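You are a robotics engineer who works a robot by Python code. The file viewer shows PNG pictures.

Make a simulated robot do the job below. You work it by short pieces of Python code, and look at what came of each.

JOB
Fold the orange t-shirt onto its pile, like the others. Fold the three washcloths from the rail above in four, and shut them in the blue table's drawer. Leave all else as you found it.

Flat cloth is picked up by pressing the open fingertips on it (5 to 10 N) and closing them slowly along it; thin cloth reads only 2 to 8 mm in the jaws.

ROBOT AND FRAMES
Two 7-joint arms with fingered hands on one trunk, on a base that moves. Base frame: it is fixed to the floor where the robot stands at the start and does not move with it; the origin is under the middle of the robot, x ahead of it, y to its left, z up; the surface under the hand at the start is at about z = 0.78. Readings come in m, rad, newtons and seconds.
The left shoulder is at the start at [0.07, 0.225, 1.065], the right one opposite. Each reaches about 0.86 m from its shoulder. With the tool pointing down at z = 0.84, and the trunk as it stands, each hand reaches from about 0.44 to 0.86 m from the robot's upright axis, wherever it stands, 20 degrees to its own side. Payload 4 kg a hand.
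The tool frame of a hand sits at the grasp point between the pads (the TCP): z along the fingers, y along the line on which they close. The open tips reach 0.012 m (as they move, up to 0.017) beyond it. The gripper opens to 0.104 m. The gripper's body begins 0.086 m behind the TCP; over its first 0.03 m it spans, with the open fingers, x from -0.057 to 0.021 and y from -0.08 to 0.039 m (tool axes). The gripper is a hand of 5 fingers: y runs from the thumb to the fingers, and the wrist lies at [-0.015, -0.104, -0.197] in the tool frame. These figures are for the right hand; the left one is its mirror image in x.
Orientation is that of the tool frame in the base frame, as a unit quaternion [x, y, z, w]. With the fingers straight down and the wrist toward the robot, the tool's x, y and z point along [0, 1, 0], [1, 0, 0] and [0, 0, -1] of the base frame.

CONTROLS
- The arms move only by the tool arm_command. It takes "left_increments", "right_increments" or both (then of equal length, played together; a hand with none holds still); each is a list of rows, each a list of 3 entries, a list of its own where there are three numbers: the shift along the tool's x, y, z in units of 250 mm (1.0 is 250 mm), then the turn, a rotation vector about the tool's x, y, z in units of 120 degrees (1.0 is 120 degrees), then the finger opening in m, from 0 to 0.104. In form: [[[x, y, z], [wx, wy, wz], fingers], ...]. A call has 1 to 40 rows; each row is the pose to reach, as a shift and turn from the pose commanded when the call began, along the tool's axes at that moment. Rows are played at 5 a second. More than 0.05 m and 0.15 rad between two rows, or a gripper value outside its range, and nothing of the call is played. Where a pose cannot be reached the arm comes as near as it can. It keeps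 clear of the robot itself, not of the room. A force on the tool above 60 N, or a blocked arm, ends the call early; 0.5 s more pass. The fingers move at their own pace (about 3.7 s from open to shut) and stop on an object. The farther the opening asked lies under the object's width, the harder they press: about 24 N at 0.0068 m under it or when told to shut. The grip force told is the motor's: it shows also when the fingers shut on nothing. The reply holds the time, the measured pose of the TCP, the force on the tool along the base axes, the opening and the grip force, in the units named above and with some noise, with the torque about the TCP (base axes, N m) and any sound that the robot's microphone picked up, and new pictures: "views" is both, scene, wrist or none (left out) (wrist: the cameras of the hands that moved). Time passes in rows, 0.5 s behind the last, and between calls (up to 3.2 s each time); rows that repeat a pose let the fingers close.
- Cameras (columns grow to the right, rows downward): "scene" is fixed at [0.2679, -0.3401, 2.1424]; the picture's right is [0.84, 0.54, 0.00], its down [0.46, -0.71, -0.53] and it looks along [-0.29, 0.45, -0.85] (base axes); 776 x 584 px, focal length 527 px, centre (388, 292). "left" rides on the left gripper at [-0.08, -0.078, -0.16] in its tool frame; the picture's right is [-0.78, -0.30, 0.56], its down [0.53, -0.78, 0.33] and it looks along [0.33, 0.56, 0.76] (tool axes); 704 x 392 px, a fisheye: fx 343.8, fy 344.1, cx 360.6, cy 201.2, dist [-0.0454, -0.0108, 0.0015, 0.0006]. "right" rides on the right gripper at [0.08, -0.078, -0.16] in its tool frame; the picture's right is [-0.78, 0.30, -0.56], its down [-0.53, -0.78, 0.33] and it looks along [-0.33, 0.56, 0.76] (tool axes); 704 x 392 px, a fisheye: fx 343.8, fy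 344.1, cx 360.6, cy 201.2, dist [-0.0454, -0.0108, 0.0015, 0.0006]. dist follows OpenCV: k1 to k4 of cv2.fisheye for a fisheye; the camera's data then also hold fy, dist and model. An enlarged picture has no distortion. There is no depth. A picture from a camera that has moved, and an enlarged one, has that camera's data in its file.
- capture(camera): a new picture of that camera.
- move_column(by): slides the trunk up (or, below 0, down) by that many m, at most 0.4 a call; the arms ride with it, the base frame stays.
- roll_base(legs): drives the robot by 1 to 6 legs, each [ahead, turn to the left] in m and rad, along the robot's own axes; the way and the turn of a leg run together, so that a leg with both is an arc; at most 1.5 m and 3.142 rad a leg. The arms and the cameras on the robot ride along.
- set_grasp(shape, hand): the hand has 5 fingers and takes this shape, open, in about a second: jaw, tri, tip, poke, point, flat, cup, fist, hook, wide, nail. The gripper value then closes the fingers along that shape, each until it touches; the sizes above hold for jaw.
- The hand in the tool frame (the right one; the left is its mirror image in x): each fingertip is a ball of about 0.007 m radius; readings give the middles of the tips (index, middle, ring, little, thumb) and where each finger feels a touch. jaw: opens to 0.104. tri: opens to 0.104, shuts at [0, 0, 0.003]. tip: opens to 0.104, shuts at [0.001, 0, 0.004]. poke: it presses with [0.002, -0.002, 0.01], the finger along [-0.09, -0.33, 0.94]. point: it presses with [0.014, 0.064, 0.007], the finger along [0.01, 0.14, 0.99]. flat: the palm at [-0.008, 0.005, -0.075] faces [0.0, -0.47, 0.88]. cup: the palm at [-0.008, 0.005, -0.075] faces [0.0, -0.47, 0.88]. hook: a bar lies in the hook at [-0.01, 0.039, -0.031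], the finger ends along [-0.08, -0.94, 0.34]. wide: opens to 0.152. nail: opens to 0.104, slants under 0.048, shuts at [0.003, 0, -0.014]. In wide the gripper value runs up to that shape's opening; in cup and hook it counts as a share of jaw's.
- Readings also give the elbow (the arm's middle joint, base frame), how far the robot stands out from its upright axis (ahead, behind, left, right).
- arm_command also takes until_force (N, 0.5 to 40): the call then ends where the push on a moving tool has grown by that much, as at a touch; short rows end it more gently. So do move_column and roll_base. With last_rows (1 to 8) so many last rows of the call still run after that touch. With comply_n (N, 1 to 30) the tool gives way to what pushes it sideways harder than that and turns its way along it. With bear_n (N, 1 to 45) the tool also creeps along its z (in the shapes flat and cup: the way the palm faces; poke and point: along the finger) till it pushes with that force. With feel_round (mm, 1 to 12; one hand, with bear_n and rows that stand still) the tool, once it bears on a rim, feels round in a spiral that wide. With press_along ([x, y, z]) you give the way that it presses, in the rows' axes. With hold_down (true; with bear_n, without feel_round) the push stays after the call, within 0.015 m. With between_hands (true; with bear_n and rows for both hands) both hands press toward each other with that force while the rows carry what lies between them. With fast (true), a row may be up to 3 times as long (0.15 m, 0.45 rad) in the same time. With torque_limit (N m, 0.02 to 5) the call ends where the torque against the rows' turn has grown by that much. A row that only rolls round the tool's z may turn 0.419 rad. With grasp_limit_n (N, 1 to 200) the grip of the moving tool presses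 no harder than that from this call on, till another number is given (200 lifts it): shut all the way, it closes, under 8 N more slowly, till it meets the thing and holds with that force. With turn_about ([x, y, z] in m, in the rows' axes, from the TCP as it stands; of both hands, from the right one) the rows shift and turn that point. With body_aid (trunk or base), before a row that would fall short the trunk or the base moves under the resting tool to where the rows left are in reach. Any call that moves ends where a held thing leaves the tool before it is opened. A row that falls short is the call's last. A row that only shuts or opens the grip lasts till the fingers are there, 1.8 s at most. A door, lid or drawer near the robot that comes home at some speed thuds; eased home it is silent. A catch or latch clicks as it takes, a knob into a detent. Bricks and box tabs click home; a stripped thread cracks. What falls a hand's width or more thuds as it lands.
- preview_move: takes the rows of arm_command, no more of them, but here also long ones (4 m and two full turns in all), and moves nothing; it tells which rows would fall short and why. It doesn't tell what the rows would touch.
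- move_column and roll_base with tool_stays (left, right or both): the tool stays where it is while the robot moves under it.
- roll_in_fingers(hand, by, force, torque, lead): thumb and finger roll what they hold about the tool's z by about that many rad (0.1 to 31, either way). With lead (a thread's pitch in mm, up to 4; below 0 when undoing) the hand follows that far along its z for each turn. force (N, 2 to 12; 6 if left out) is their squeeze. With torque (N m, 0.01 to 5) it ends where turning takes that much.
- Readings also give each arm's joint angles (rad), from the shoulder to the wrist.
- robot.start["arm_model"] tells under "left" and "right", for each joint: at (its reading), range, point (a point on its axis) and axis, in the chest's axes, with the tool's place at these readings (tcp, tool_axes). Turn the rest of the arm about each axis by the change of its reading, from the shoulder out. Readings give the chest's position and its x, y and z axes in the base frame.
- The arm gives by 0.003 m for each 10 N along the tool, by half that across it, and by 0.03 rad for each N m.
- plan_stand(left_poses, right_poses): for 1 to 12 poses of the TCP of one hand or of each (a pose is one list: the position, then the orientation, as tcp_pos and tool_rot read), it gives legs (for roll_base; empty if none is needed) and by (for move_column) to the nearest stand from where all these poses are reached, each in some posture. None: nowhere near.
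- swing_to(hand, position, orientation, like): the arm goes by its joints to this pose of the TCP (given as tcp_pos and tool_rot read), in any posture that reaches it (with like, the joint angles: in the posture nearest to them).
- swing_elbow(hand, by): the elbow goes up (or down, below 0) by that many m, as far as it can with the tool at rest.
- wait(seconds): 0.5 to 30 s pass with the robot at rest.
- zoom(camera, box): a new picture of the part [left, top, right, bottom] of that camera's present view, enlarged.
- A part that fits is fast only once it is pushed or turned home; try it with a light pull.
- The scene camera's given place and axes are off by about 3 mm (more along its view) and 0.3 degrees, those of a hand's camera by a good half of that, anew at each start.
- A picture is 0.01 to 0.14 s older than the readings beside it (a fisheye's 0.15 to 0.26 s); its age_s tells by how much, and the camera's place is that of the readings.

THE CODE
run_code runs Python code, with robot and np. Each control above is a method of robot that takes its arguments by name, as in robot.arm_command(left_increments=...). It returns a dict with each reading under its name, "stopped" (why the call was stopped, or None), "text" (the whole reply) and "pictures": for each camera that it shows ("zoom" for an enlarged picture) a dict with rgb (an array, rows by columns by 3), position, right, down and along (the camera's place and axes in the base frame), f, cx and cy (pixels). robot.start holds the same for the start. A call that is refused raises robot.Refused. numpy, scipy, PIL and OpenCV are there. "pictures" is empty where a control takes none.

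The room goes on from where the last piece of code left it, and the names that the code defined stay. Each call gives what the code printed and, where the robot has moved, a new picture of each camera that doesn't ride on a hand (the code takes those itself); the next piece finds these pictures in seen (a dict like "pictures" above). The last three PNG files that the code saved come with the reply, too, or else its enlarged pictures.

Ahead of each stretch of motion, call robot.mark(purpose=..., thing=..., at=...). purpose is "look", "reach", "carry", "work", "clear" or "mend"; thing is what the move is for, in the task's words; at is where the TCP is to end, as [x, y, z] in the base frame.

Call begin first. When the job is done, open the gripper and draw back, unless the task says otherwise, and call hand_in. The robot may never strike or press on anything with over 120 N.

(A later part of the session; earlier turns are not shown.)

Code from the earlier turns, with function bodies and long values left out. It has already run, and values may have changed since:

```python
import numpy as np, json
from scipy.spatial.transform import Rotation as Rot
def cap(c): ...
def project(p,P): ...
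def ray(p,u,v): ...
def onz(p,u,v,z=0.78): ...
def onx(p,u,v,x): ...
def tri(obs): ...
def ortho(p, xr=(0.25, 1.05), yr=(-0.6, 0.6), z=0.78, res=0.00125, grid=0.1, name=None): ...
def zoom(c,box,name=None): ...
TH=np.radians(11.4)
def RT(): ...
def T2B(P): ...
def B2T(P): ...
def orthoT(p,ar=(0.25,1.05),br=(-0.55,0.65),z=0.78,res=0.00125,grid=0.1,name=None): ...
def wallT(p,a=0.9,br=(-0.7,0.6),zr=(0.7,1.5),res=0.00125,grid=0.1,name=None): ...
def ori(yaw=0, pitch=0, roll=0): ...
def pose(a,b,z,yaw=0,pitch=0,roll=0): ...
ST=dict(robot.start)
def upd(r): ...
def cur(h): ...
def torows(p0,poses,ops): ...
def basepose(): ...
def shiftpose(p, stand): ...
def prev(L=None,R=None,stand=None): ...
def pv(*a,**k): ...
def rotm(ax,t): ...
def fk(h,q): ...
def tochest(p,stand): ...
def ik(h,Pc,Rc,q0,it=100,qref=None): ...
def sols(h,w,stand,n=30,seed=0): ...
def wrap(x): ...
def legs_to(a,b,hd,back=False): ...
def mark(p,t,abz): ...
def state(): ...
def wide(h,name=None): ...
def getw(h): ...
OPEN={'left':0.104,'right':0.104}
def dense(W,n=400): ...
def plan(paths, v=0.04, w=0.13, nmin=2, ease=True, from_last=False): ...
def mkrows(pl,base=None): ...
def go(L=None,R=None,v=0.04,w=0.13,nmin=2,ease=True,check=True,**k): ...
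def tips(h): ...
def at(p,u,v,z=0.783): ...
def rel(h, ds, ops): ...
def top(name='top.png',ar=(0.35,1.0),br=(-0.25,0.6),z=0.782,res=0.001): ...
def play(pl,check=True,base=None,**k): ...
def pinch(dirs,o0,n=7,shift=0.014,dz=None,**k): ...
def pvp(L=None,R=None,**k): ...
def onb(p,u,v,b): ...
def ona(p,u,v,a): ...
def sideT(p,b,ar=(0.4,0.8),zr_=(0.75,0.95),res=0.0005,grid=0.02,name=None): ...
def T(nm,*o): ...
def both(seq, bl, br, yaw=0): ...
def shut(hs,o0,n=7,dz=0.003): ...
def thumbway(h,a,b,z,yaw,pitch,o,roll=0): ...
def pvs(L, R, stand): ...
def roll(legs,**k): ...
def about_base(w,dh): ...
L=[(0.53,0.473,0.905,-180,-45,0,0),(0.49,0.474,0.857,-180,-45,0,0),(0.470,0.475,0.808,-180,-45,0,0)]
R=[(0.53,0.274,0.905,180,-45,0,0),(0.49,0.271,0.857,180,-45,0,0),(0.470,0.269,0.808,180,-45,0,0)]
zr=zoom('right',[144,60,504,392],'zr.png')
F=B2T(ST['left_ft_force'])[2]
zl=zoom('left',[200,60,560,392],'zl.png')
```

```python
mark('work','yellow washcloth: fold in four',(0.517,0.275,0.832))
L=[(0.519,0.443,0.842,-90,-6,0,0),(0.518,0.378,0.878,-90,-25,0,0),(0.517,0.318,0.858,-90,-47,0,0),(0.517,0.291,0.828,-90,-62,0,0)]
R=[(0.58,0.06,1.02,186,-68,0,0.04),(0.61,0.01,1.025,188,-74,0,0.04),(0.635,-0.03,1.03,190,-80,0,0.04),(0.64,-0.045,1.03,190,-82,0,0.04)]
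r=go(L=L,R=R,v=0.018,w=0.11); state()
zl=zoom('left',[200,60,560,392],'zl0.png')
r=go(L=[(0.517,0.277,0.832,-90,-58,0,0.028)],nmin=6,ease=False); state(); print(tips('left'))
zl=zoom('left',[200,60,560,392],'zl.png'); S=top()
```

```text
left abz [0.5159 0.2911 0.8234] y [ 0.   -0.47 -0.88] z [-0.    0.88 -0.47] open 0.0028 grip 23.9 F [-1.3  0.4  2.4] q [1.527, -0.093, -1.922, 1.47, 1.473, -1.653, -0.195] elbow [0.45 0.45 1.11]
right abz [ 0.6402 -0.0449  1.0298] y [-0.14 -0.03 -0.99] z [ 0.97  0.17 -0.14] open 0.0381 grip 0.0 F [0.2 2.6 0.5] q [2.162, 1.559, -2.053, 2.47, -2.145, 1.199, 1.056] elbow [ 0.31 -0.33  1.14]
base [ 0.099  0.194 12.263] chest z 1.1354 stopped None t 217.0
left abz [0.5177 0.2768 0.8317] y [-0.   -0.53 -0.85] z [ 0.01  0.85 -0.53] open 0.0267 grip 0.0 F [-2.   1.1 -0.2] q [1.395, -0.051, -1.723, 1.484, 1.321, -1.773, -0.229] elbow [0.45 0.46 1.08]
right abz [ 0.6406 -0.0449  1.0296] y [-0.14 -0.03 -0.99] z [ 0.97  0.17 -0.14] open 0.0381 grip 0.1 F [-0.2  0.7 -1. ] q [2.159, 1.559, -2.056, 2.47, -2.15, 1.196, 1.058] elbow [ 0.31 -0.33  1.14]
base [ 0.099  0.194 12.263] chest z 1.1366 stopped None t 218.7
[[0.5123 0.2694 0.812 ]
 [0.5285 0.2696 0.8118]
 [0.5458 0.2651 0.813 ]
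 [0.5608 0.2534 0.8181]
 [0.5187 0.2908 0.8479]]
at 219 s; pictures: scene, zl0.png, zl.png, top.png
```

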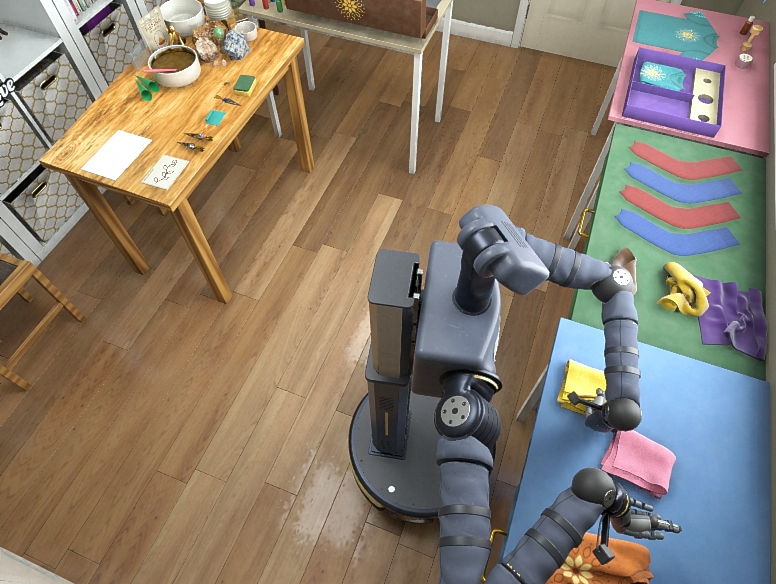

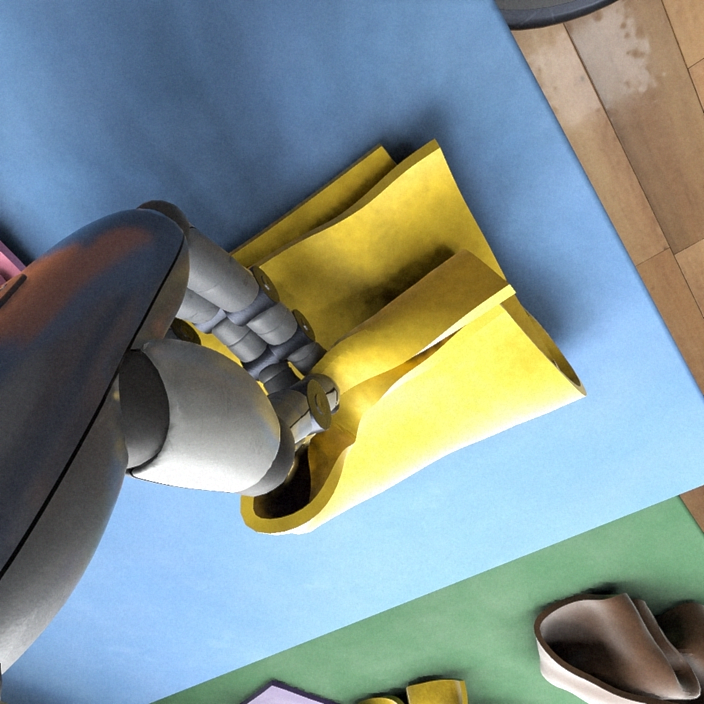

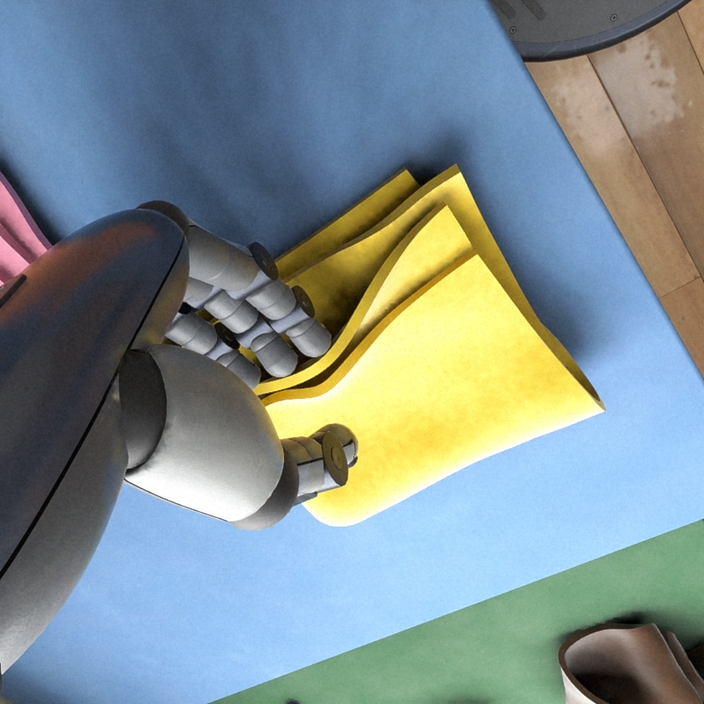

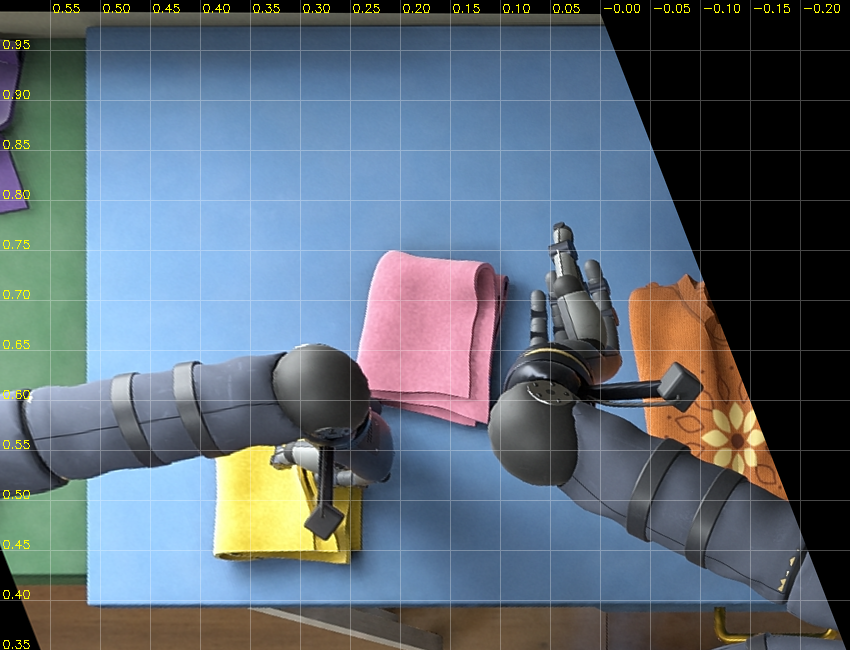

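```python
z2=zoom('left',[300,180,440,320],'z2.png'); zs=zoom('scene',[550,350,630,430],'zs.png')
print(project(z2,T2B(tips('left'))).round(0))
for nm,a_,z_ in [('outer near corner',(476,252),0.80),('inner near corner',(447,203),0.797),('2nd bottom corner',(457,164),0.787),('bottom corner',(407,169),0.783),('fold near',(605,408),0.795)]: print(nm,at(zl,*a_,z_))
```

```text
[[336. 241.]
 [240. 304.]
 [117. 353.]
 [-34. 376.]
 [402. 572.]]
outer near corner [0.4432 0.2848 0.8   ]
inner near corner [0.4415 0.2621 0.797 ]
2nd bottom corner [0.4306 0.2553 0.787 ]
bottom corner [0.4467 0.2464 0.783 ]
fold near [0.4371 0.395  0.795 ]
at 219 s; pictures: z2.png, zs.png
```

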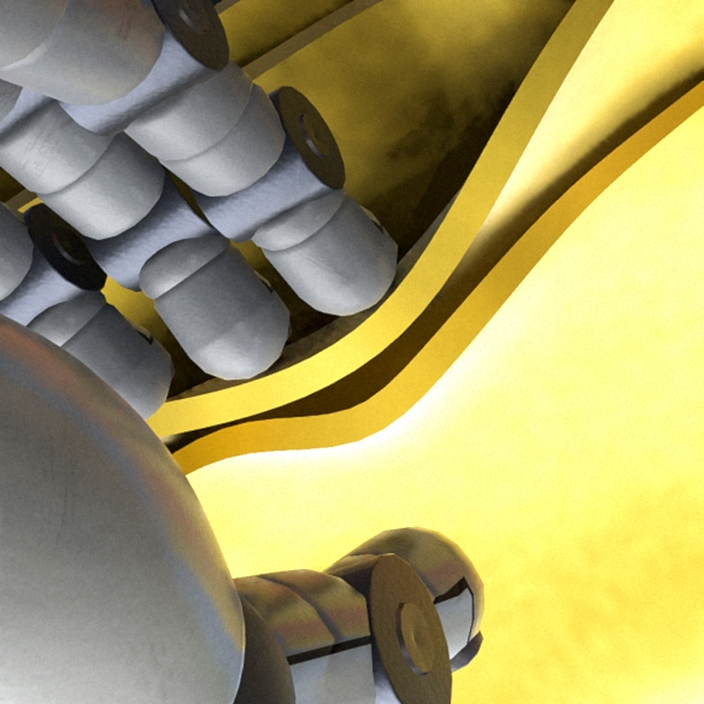

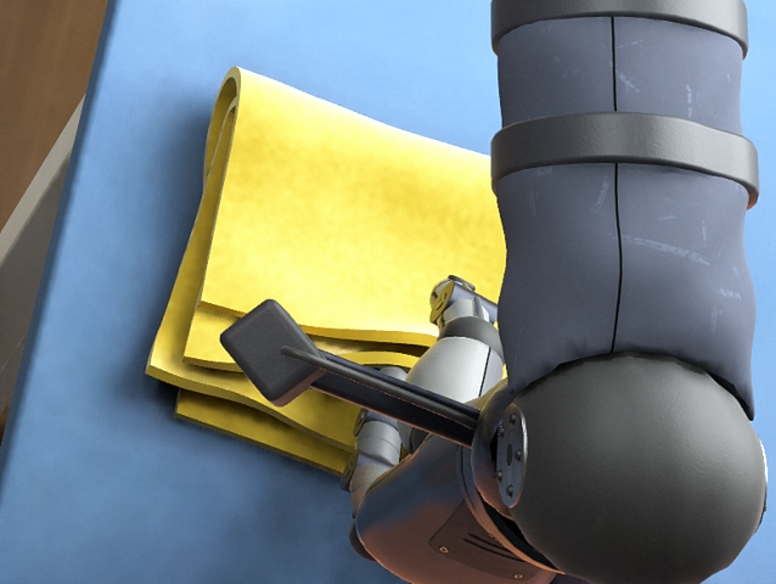

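```python
mark('mend','yellow washcloth: even the ends',(0.517,0.27,0.815))
r=go(L=[(0.517,0.285,0.826,-90,-58,0,0.028),(0.517,0.297,0.823,-90,-58,0,0.028)],v=0.007,ease=False)
zl=zoom('left',[300,180,440,320],'z2.png')
w0=getw('left'); w0[6]=0.028; w1=w0.copy(); w1[6]=0; w1[2]-=0.007
s=np.r_[np.linspace(0,1,6)[1:],1,1][:,None]; r=play({'left':w0*(1-s)+w1*s}); state()
r=go(L=[(0.516,0.272,0.814,-90,-58,0,0)],v=0.007); state()
zl=zoom('left',[200,60,560,392],'zl.png'); S=top()
```

```text
left abz [0.5164 0.2973 0.8163] y [-0.   -0.53 -0.85] z [-0.01  0.85 -0.53] open 0.0 grip 0.1 F [-3.7  0.8  2.2] q [1.354, 0.009, -1.717, 1.513, 1.279, -1.772, -0.244] elbow [0.44 0.48 1.06]
right abz [ 0.6405 -0.045   1.0297] y [-0.14 -0.03 -0.99] z [ 0.97  0.17 -0.14] open 0.0381 grip 0.1 F [-0.9  0.5 -1.3] q [2.161, 1.559, -2.053, 2.47, -2.147, 1.197, 1.056] elbow [ 0.31 -0.33  1.14]
base [ 0.099  0.194 12.263] chest z 1.1358 stopped None t 221.9
left abz [0.516  0.2724 0.8138] y [ 0.   -0.53 -0.85] z [-0.    0.85 -0.53] open 0.0 grip 24.0 F [-4.   0.5  0.8] q [1.342, -0.065, -1.717, 1.452, 1.272, -1.777, -0.23] elbow [0.44 0.45 1.06]
right abz [ 0.6405 -0.0451  1.0296] y [-0.14 -0.03 -0.99] z [ 0.97  0.17 -0.14] open 0.0381 grip 0.0 F [-1.   0.5 -1.2] q [2.161, 1.559, -2.053, 2.47, -2.147, 1.197, 1.058] elbow [ 0.31 -0.33  1.14]
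base [ 0.099  0.194 12.263] chest z 1.1358 stopped None t 223.5
at 224 s; pictures: scene, z2.png, zl.png, top.png
```

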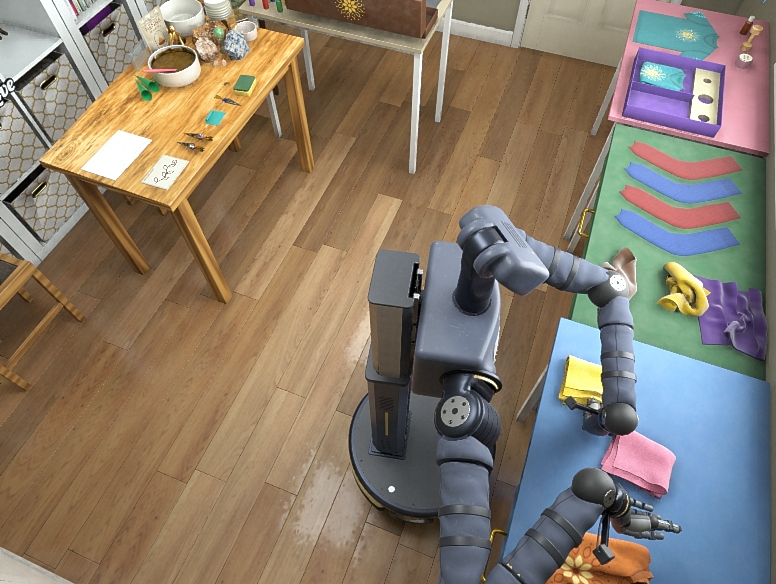

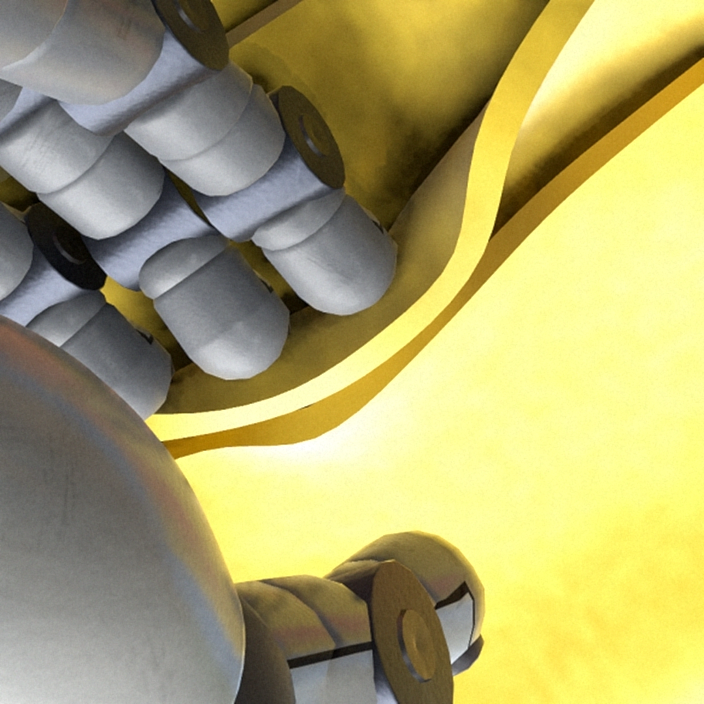

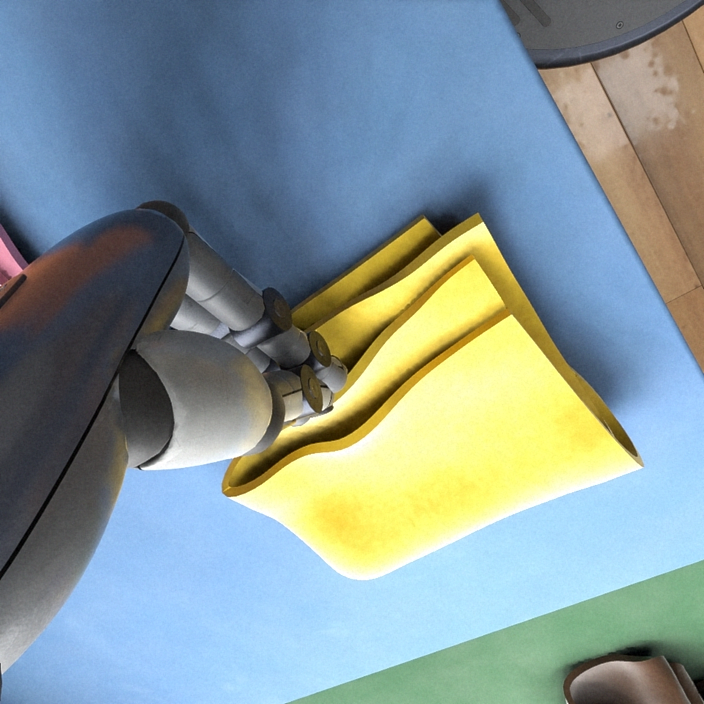

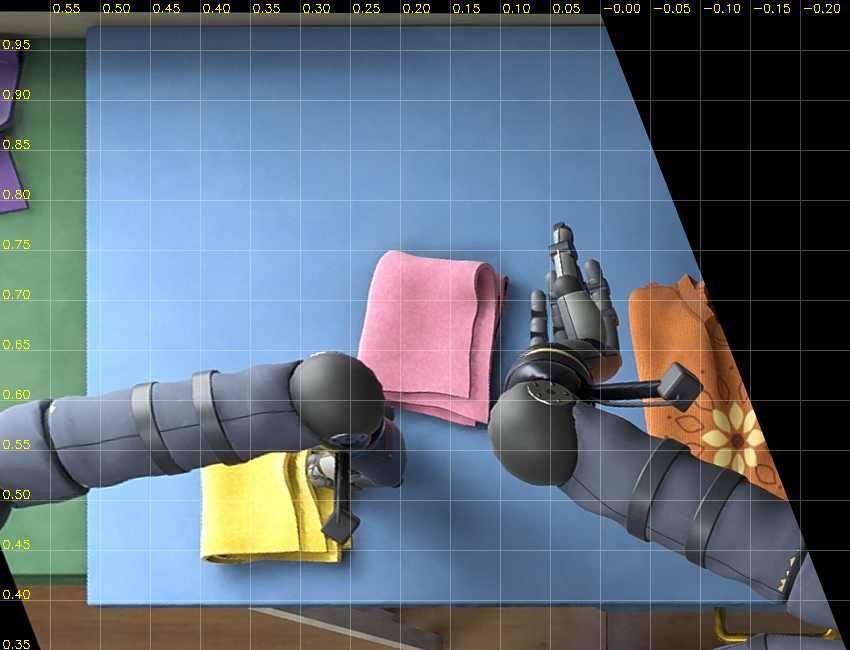

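```python
z2=zoom('left',[290,150,540,392],'z2.png'); zs=zoom('scene',[550,345,630,425],'zs.png'); print(tips('left'))
```

```text
[[0.5091 0.2743 0.808 ]
 [0.5275 0.2767 0.8128]
 [0.5443 0.2718 0.8145]
 [0.5583 0.2614 0.819 ]
 [0.5168 0.2756 0.8118]]
at 224 s; pictures: z2.png, zs.png
```

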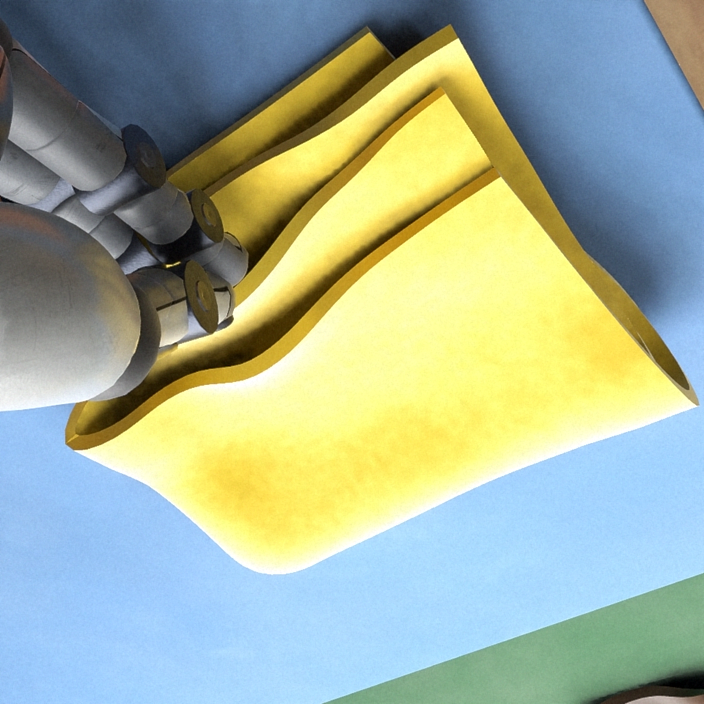

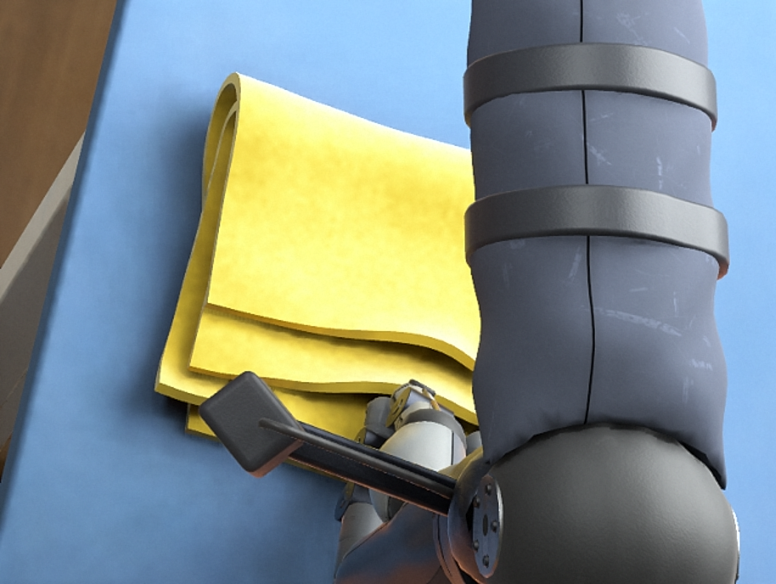

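```python
T('outer near',(z2,499,176),(zs,207,303)); T('inner near',(z2,445,92),(zs,190,367)); T('2nd near',(z2,458,37),(zs,155,388)); T('fold near',(z2,697,405),(zs,236,73)); T('bump',(z2,265,375),(zs,425,338))
print('fold far',at(z2,275,573,0.80),'outer far',at(z2,68,445,0.815))
def fingerway(a,b,z,yaw,pitch,o,roll=0):
    R=Rot.from_euler('z',-TH)*ori(yaw,pitch,roll); t=R.apply([0,(o/2+0.007),0.004])
    return (a-t[0],b-t[1],z-t[2],yaw,pitch,roll,o)
mark('mend','yellow washcloth: even the ends',(0.518,0.31,0.805))
W=[(0.517,0.275,0.84,-90,-42,0,0.04),(0.518,0.305,0.842,-90,-12,0,0.088),fingerway(0.518,0.260,0.802,-90,-8.5,0.088)]
r=go(L=W,v=0.008,w=0.065)
r=go(L=[fingerway(0.518,0.260,0.7885,-90,-8.5,0.088)],v=0.003,ease=False,until_force=5)
state(); print(tips('left'))
zl=zoom('left',[200,60,560,392],'zl.png'); zs=zoom('scene',[550,345,630,425],'zs.png')
```

```text
outer near [0.4409 0.2735 0.8362] [0.0007 0.0007]
inner near [0.4394 0.2458 0.8426] [0.0022 0.0022]
2nd near [0.4325 0.2449 0.8241] [0.0044 0.0044]
fold near [0.435  0.3751 0.8233] [0.0001 0.0001]
bump [0.5151 0.2937 0.8298] [0.0032 0.0032]
fold far [0.5846 0.4043 0.8   ] outer far [0.5843 0.2982 0.815 ]
left abz [0.5184 0.3091 0.8027] y [ 0.   -0.99 -0.15] z [ 0.    0.15 -0.99] open 0.088 grip 0.1 F [-0.9  0.5  6.5] q [1.086, 0.541, -1.342, 1.791, 1.449, -1.213, -0.637] elbow [0.34 0.63 1.  ]
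right abz [ 0.6401 -0.0448  1.03  ] y [-0.14 -0.03 -0.99] z [ 0.97  0.17 -0.14] open 0.0381 grip 0.1 F [ 0.1  0.8 -1.7] q [2.159, 1.559, -2.054, 2.47, -2.15, 1.196, 1.058] elbow [ 0.31 -0.33  1.14]
base [ 0.099  0.194 12.263] chest z 1.1366 stopped None t 229.5
[[0.5127 0.2592 0.7915]
 [0.5291 0.2603 0.7915]
 [0.547  0.2585 0.7943]
 [0.5614 0.257  0.811 ]
 [0.5187 0.3607 0.8074]]
at 230 s; pictures: scene, zl.png, zs.png
```

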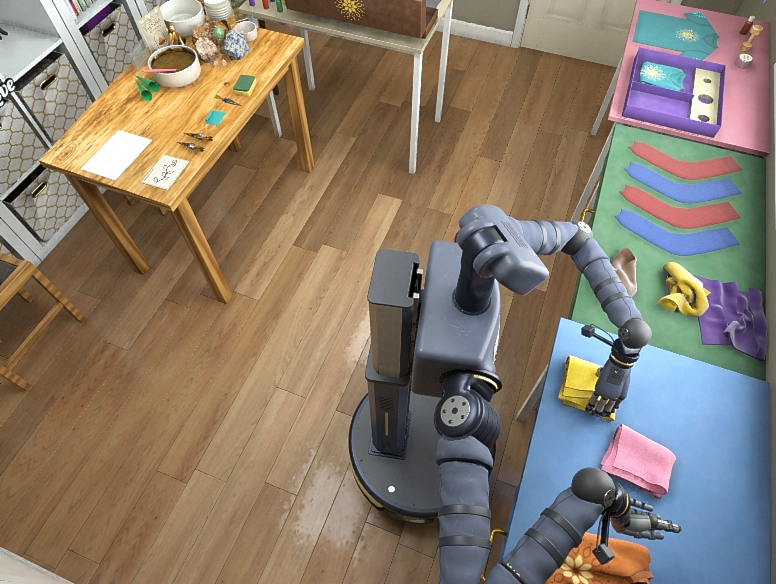

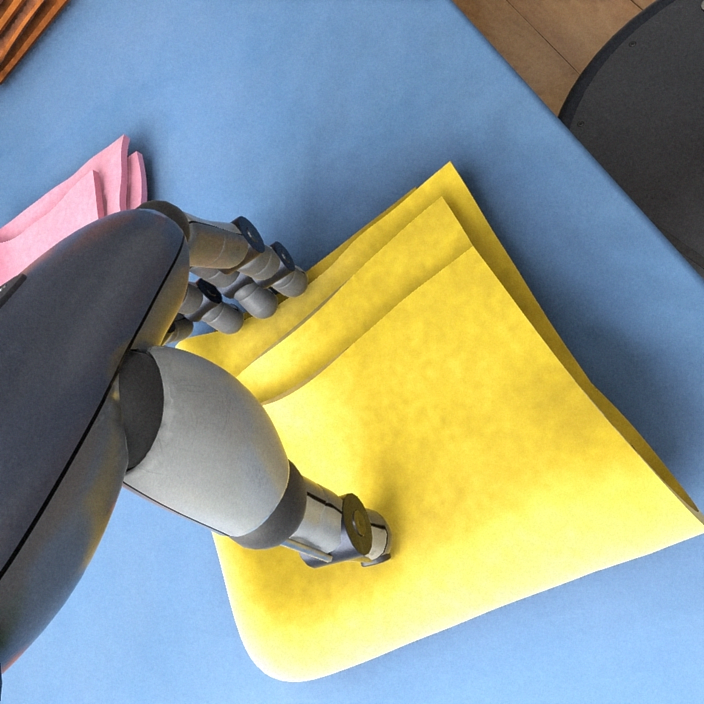

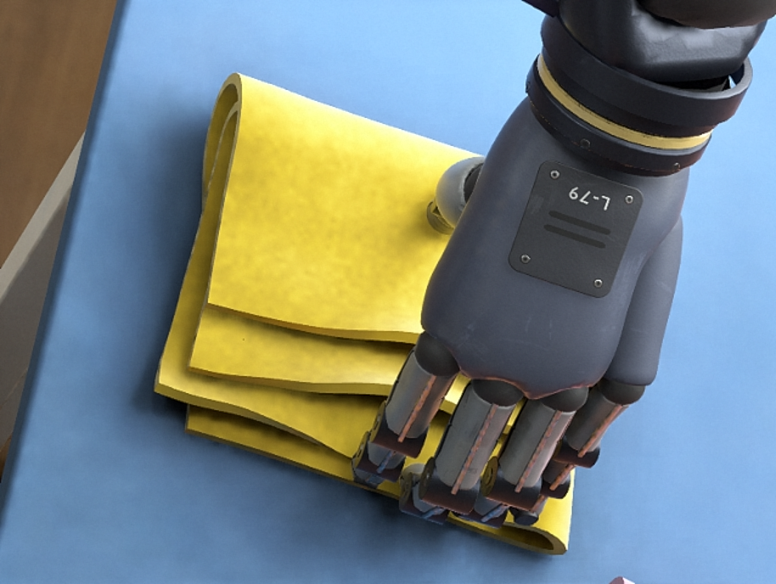

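```python
f0=tips('left')[0]
os_=np.linspace(0.088,0.053,9)[1:]
D=np.array([fingerway(0.5184,0.2595,0.7915,-90,-np.degrees(np.arcsin((0.0148-0.001*i/7)/(o+0.014))),o) for i,o in enumerate(os_)])
w0=getw('left'); ref=np.array(fingerway(0.5184,0.2595,0.7915,-90,-8.4,0.088)); D[:,:3]+=w0[:3]-ref[:3]
r=play({'left':np.vstack([D,D[-1:]])}); state(); print(tips('left'))
zl=zoom('left',[200,60,560,392],'zl.png'); zs=zoom('scene',[550,345,630,425],'zs.png')
```

```text
left abz [0.5181 0.2919 0.8006] y [-0.   -0.98 -0.21] z [-0.01  0.21 -0.98] open 0.0437 grip 6.5 F [-0.7  3.5  2.8] q [1.11, 0.466, -1.375, 1.77, 1.4, -1.255, -0.559] elbow [0.36 0.61 1.01]
right abz [ 0.6403 -0.045   1.0297] y [-0.14 -0.03 -0.99] z [ 0.97  0.17 -0.14] open 0.0381 grip 0.1 F [ 0.1  1.2 -1. ] q [2.159, 1.559, -2.054, 2.47, -2.15, 1.196, 1.058] elbow [ 0.31 -0.33  1.14]
base [ 0.099  0.194 12.263] chest z 1.1364 stopped None t 231.8
[[0.512  0.2666 0.7913]
 [0.5286 0.264  0.7917]
 [0.5462 0.2656 0.7948]
 [0.5612 0.2596 0.8058]
 [0.517  0.3187 0.8026]]
at 232 s; pictures: scene, zl.png, zs.png
```

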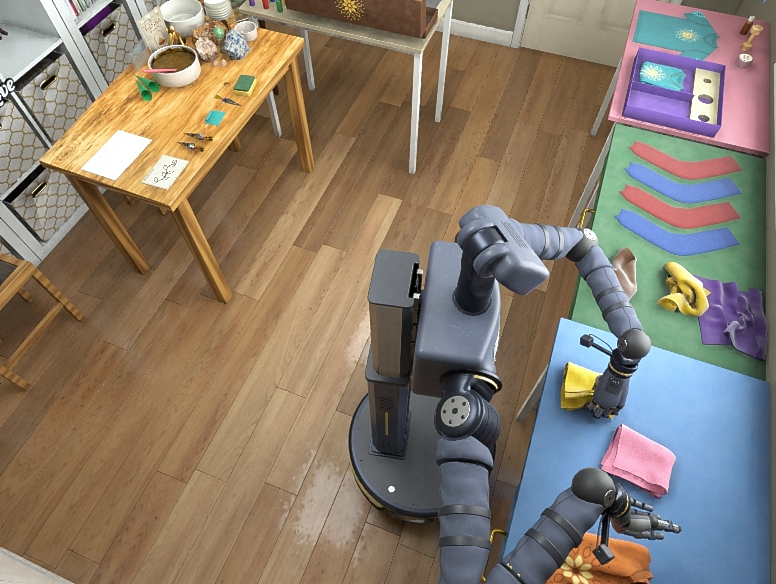

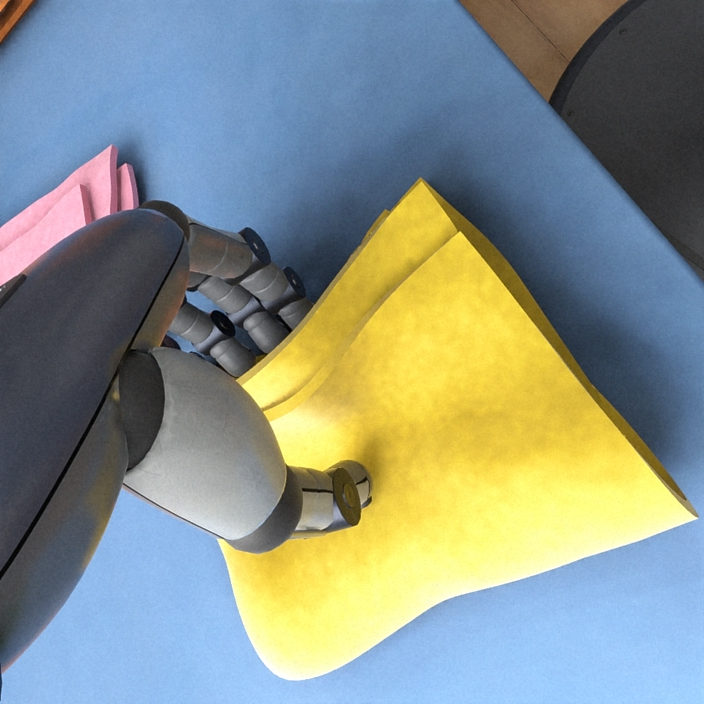

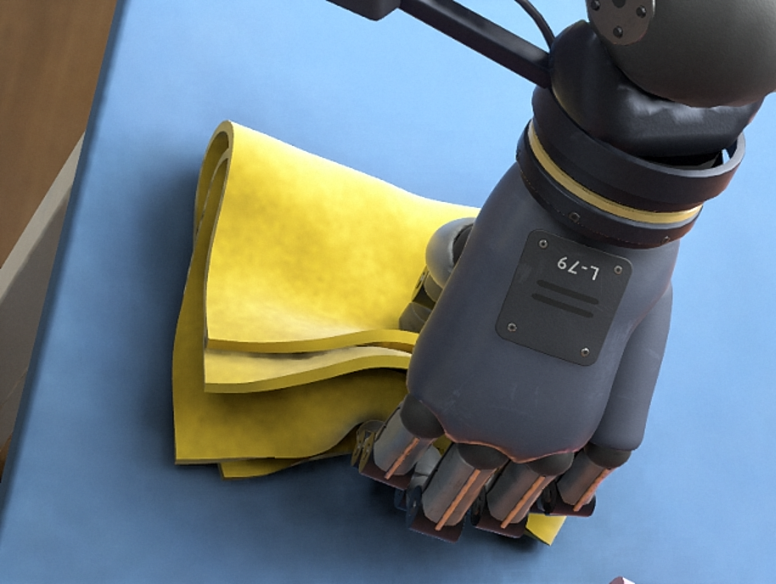

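```python
OPEN['left']=0.053
w0=getw('left'); w1=w0.copy(); w1[2]+=0.0045; w1[4]=-3.5; w1[1]+=0.0005
s=np.r_[np.linspace(0,1,4)[1:],1,1][:,None]; r=play({'left':w0*(1-s)+w1*s}); state(); print(tips('left'))
zl=zoom('left',[200,60,560,392],'zl.png'); zs=zoom('scene',[550,345,630,425],'zs.png')
```

```text
left abz [0.5187 0.2927 0.805 ] y [ 0.01 -1.   -0.07] z [-0.    0.07 -1.  ] open 0.0322 grip 0.7 F [-1.2  0.6  0.8] q [1.052, 0.532, -1.309, 1.782, 1.482, -1.171, -0.66] elbow [0.34 0.63 0.99]
right abz [ 0.6404 -0.045   1.0297] y [-0.14 -0.03 -0.99] z [ 0.97  0.17 -0.14] open 0.0381 grip 0.0 F [ 0.2  1.1 -1. ] q [2.159, 1.559, -2.054, 2.47, -2.15, 1.196, 1.058] elbow [ 0.31 -0.33  1.14]
base [ 0.099  0.194 12.263] chest z 1.1365 stopped None t 233.5
[[0.5124 0.2716 0.7998]
 [0.53   0.2706 0.7999]
 [0.5461 0.2763 0.8034]
 [0.5614 0.2741 0.8155]
 [0.5187 0.3194 0.8045]]
at 234 s; pictures: scene, zl.png, zs.png
```

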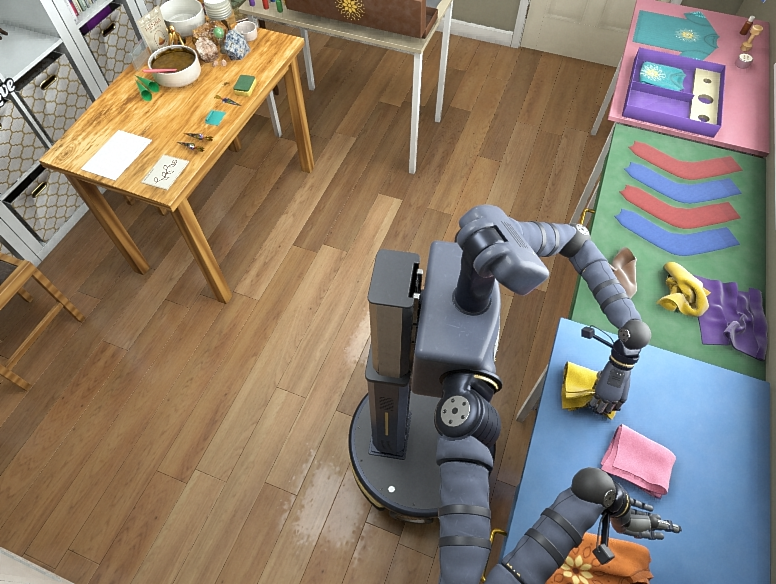

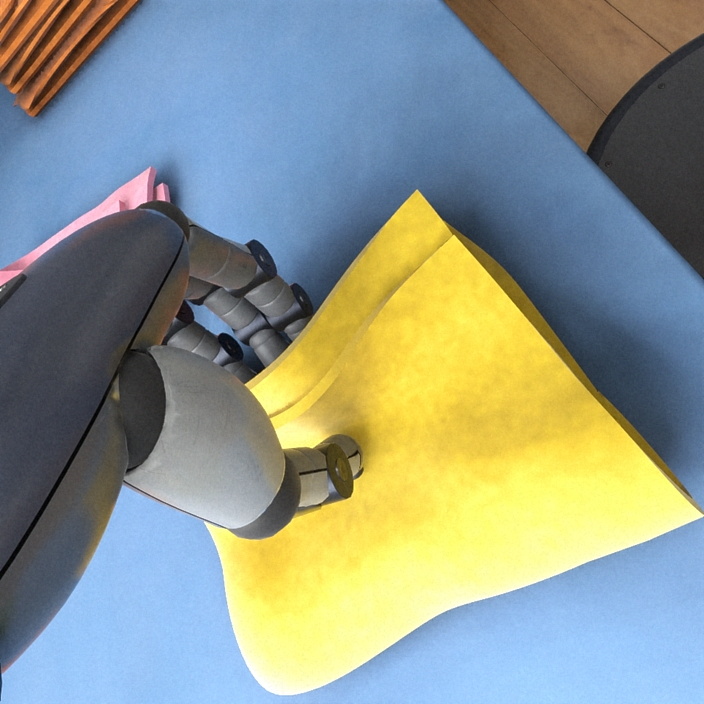

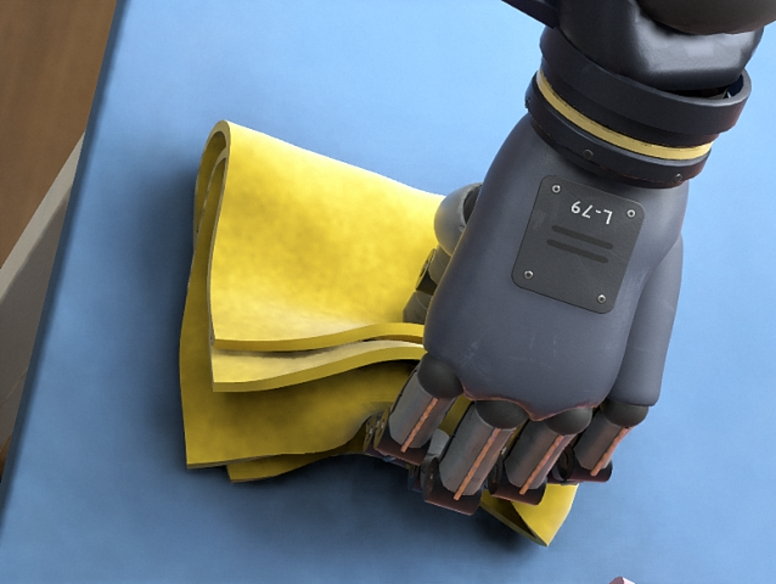

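```python
w0=getw('left'); th=tips('left')[4]
ref=np.array(thumbway('left',*th,-90,w0[4],0.037))
D=np.array([thumbway('left',th[0],th[1],th[2]-0.001,-90,p,o) for p,o in [(2,0.04),(8,0.04),(14,0.04),(20,0.04),(24,0.04),(24,0.04),(24,0.04)]])
print(w0,ref)
r=play({'left':D}); state(); print(tips('left'))
zl=zoom('left',[200,60,560,392],'zl.png'); zs=zoom('scene',[550,345,630,425],'zs.png')
```

```text
[  0.51867796   0.2926532    0.805      -89.68827133  -3.82181072  -0.18429704   0.053     ] [  0.5187       0.29375675   0.80579366 -90.          -3.82181072   0.           0.037     ]
left abz [0.5182 0.296  0.8166] y [-0.   -0.91  0.41] z [-0.   -0.41 -0.91] open 0.0412 grip 0.1 F [-0.5 -0.4 -0.3] q [0.803, 0.654, -1.082, 1.698, 1.925, -1.019, -1.169] elbow [0.28 0.65 0.95]
right abz [ 0.6403 -0.045   1.0298] y [-0.14 -0.03 -0.99] z [ 0.97  0.17 -0.14] open 0.0381 grip 0.1 F [ 0.3  0.8 -0.7] q [2.159, 1.559, -2.056, 2.47, -2.152, 1.196, 1.058] elbow [ 0.31 -0.33  1.14]
base [ 0.099  0.194 12.263] chest z 1.1368 stopped None t 235.0
[[0.5123 0.2695 0.8235]
 [0.5284 0.2694 0.8242]
 [0.5456 0.2709 0.8265]
 [0.5618 0.274  0.8389]
 [0.5189 0.321  0.802 ]]
at 235 s; pictures: scene, zl.png, zs.png
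```

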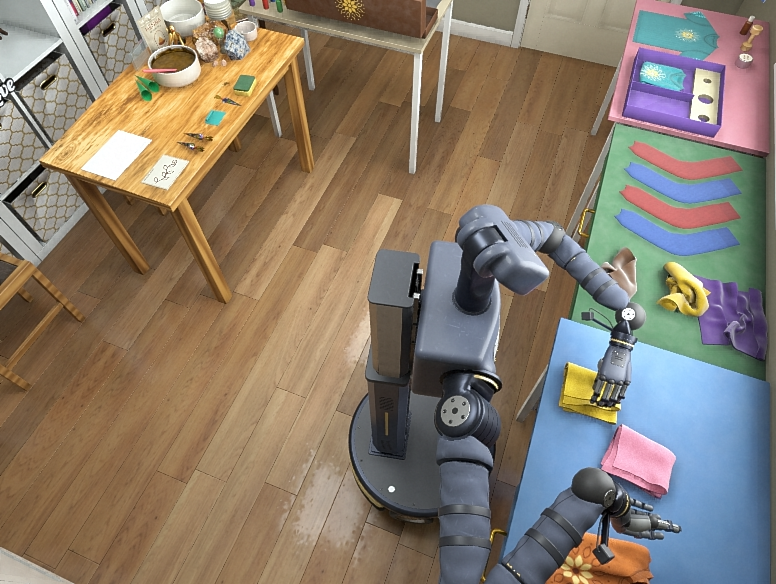

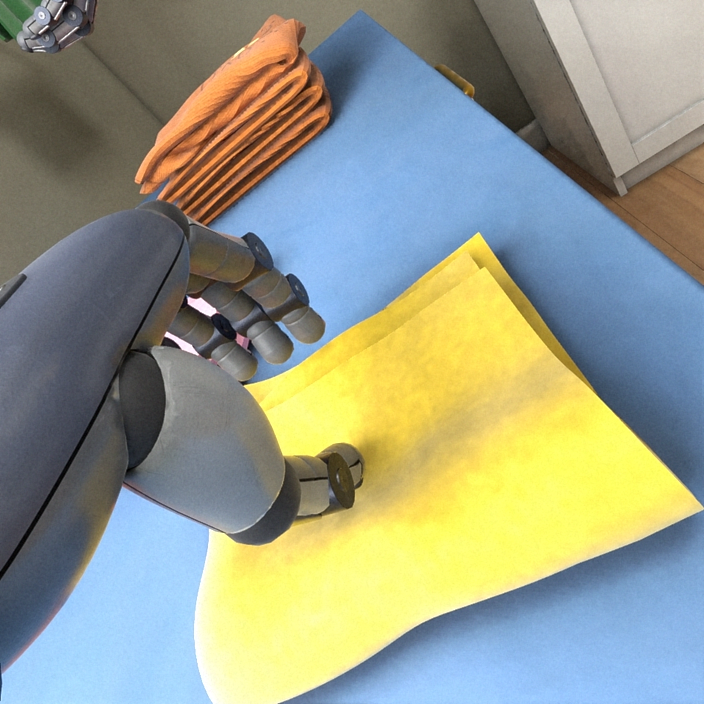

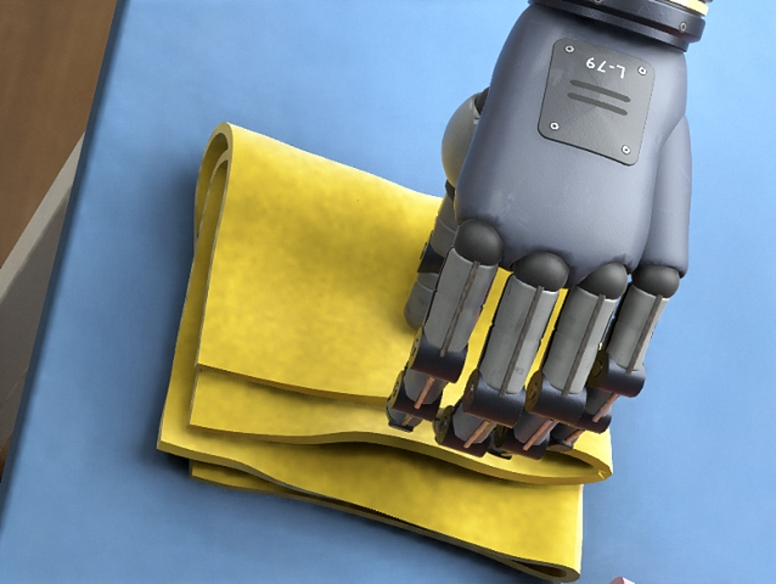

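```python
T('inner near',(zl,467,252),(zs,190,427)); T('outer near',(zl,486,267),(zs,198,366)); T('2nd near',(zl,479,234),(zs,158,444)); T('fold near',(zl,703,509),(zs,228,124))
def curve_match(p1,uv,p2,poly):
    poly=np.array(poly,float); best=None
    for i in range(len(poly)-1):
        for s in np.linspace(0,1,20):
            q=poly[i]*(1-s)+poly[i+1]*s; X,e=tri([(p1,*uv),(p2,*q)])
            if best is None or e[0]<best[0]: best=(e[0],B2T(X).round(4))
    return best
for uv in [(300,437),(380,432),(440,445)]: print('inner edge',curve_match(zs,uv,zl,[(467,252),(385,312),(345,333),(310,357),(280,376),(248,385)]))
for uv in [(300,390),(380,400)]: print('outer edge',curve_match(zs,uv,zl,[(486,267),(400,325),(330,370),(265,412)]))
print('bottom edge',at(zs,380,515,0.787),at(zs,575,575,0.79),at(zs,192,472,0.783))
```

```text
inner near [0.4493 0.2446 0.7931] [0.0026 0.0026]
outer near [0.4461 0.2665 0.7983] [0.0029 0.0029]
2nd near [0.4405 0.235  0.7909] [0.0022 0.0022]
fold near [0.4371 0.3713 0.7927] [0.0048 0.0048]
inner edge (np.float64(0.00019115672452034386), array([0.4897, 0.254 , 0.7958]))
inner edge (np.float64(9.714302691514698e-05), array([0.5146, 0.2625, 0.8038]))
inner edge (np.float64(0.0001619189184412288), array([0.5354, 0.2649, 0.805 ]))
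outer edge (np.float64(0.00017167608937254704), array([0.4858, 0.2706, 0.7986]))
outer edge (np.float64(5.469903491296015e-05), array([0.5129, 0.2757, 0.8019]))
bottom edge [0.5238 0.2391 0.787 ] [0.5922 0.2407 0.79  ] [0.4579 0.2325 0.783 ]
at 235 s; pictures: none, as the robot has not moved
```

```python
def twotips(a,tb,tz,fb,fz):
    d=np.hypot(tb-fb,tz-fz); o=max(d-0.014,0); p=np.degrees(np.arctan2(fz-tz+0.001,tb-fb))
    return thumbway('left',a,tb,tz,-90,p,o)
pts=[(0.802,0.262,0.823),(0.8015,0.254,0.822),(0.801,0.247,0.82),(0.801,0.243,0.815),(0.8005,0.242,0.807),(0.8005,0.242,0.80),(0.8005,0.243,0.7965),(0.8005,0.247,0.796),(0.8005,0.252,0.796),(0.8005,0.257,0.796),(0.8005,0.262,0.796),(0.8005,0.267,0.796),(0.8005,0.272,0.796),(0.8005,0.277,0.7965),(0.8005,0.282,0.797),(0.8005,0.282,0.797)]
D=np.array([twotips(0.5189,0.321,tz,fb,fz) for tz,fb,fz in pts]); print(D.round(3))
r=play({'left':D}); state(); print(tips('left'))
zl=zoom('left',[200,60,560,392],'zl.png'); zs=zoom('scene',[550,345,630,425],'zs.png')
```

```text
[[  0.519   0.293   0.816 -90.     20.45    0.      0.049]
 [  0.519   0.289   0.815 -90.     17.791   0.      0.056]
 [  0.519   0.285   0.814 -90.     15.124   0.      0.062]
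 [  0.519   0.283   0.811 -90.     10.886   0.      0.065]
 [  0.519   0.282   0.807 -90.      5.423   0.      0.065]
 [  0.519   0.282   0.804 -90.      0.363   0.      0.065]
 [  0.519   0.282   0.802 -90.     -2.203   0.      0.064]
 [  0.519   0.284   0.802 -90.     -2.708   0.      0.06 ]
 [  0.519   0.286   0.802 -90.     -2.904   0.      0.055]
 [  0.519   0.289   0.802 -90.     -3.13    0.      0.05 ]
 [  0.519   0.291   0.802 -90.     -3.395   0.      0.045]
 [  0.519   0.294   0.802 -90.     -3.708   0.      0.04 ]
 [  0.519   0.296   0.802 -90.     -4.086   0.      0.035]
 [  0.519   0.299   0.802 -90.     -3.9     0.      0.03 ]
 [  0.519   0.301   0.802 -90.     -3.668   0.      0.025]
 [  0.519   0.301   0.802 -90.     -3.668   0.      0.025]]
left abz [0.519  0.3014 0.8024] y [-0.   -1.   -0.07] z [ 0.    0.07 -1.  ] open 0.0236 grip 9.8 F [-0.4  0.8  2.1] q [1.07, 0.557, -1.335, 1.784, 1.503, -1.15, -0.684] elbow [0.34 0.63 1.  ]
right abz [ 0.6405 -0.0449  1.0297] y [-0.14 -0.03 -0.99] z [ 0.97  0.17 -0.14] open 0.0381 grip 0.1 F [ 0.7  1.6 -0.3] q [2.161, 1.559, -2.053, 2.468, -2.147, 1.197, 1.056] elbow [ 0.31 -0.33  1.14]
base [ 0.099  0.194 12.263] chest z 1.1356 stopped None t 238.7
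[[0.5131 0.288  0.7991]
 [0.5308 0.2868 0.7992]
 [0.5471 0.2865 0.8014]
 [0.5619 0.2845 0.814 ]
 [0.5181 0.3137 0.8039]]
at 239 s; pictures: scene, zl.png, zs.png
```

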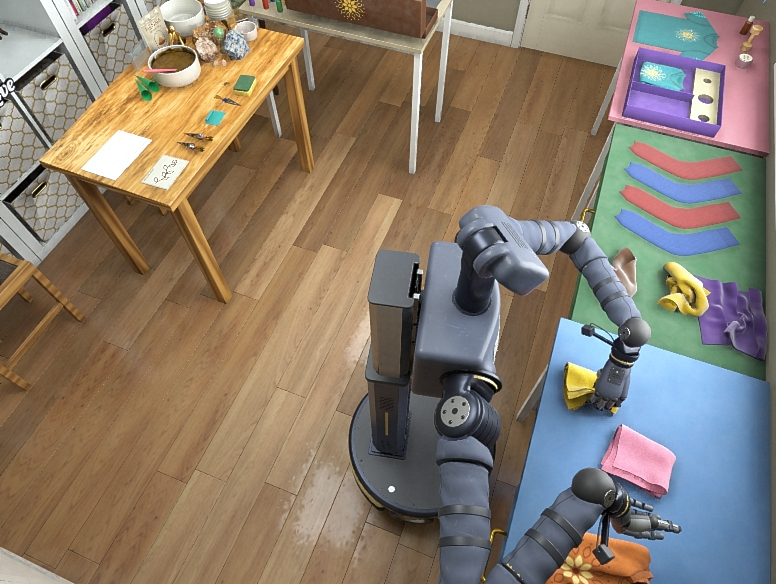

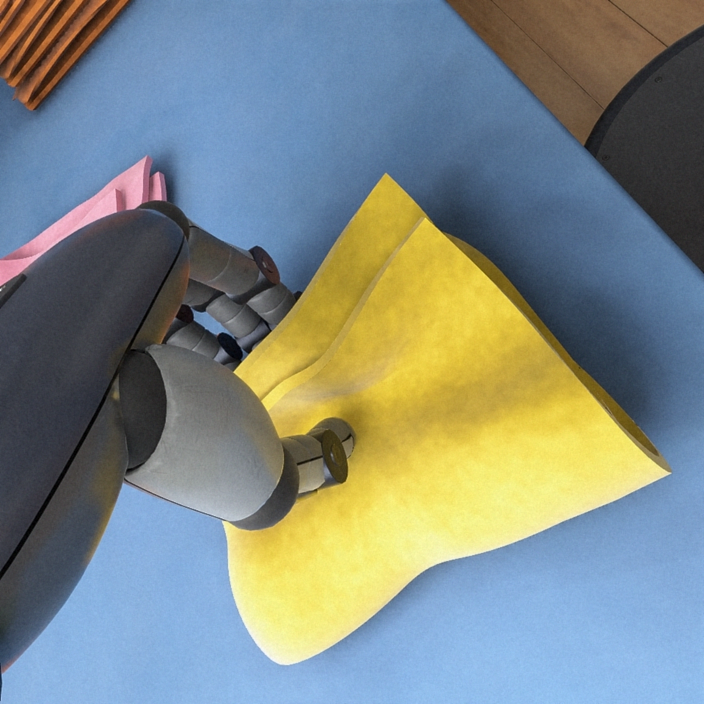

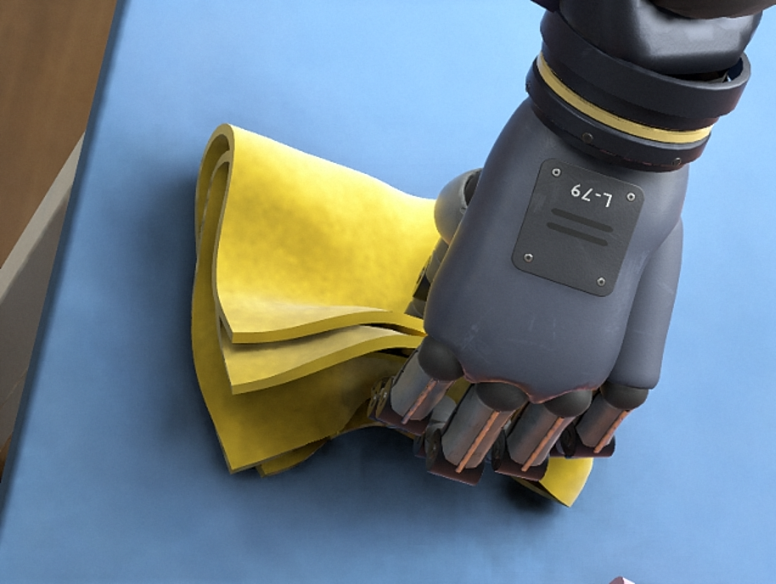

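```python
D=np.array([(0.519,b,z,-90,p,0,o) for b,z,p,o in [(0.303,0.803,-3,0.03),(0.304,0.808,0,0.03),(0.306,0.814,2,0.03),(0.308,0.82,3,0.03),(0.31,0.825,3,0.03),(0.312,0.828,3,0.03),(0.312,0.828,3,0.03)]])
r=play({'left':D}); state(); print(tips('left'))
zl=zoom('left',[200,60,560,392],'zl.png'); zs=zoom('scene',[550,345,630,425],'zs.png')
```

```text
left abz [0.519  0.3121 0.8275] y [-0.   -1.    0.06] z [ 0.   -0.06 -1.  ] open 0.0282 grip 0.0 F [-1.2 -0.8 -1.1] q [1.04, 0.634, -1.25, 1.805, 1.634, -1.126, -0.787] elbow [0.32 0.65 1.  ]
right abz [ 0.6406 -0.0449  1.0298] y [-0.14 -0.03 -0.99] z [ 0.97  0.17 -0.14] open 0.0381 grip 0.0 F [ 0.6  1.2 -0.3] q [2.161, 1.559, -2.053, 2.47, -2.147, 1.197, 1.056] elbow [ 0.31 -0.33  1.14]
base [ 0.099  0.194 12.263] chest z 1.1356 stopped None t 241.0
[[0.5131 0.2893 0.8251]
 [0.5298 0.2906 0.825 ]
 [0.5472 0.2892 0.8287]
 [0.5611 0.288  0.8406]
 [0.5187 0.3347 0.8231]]
at 241 s; pictures: scene, zl.png, zs.png
```

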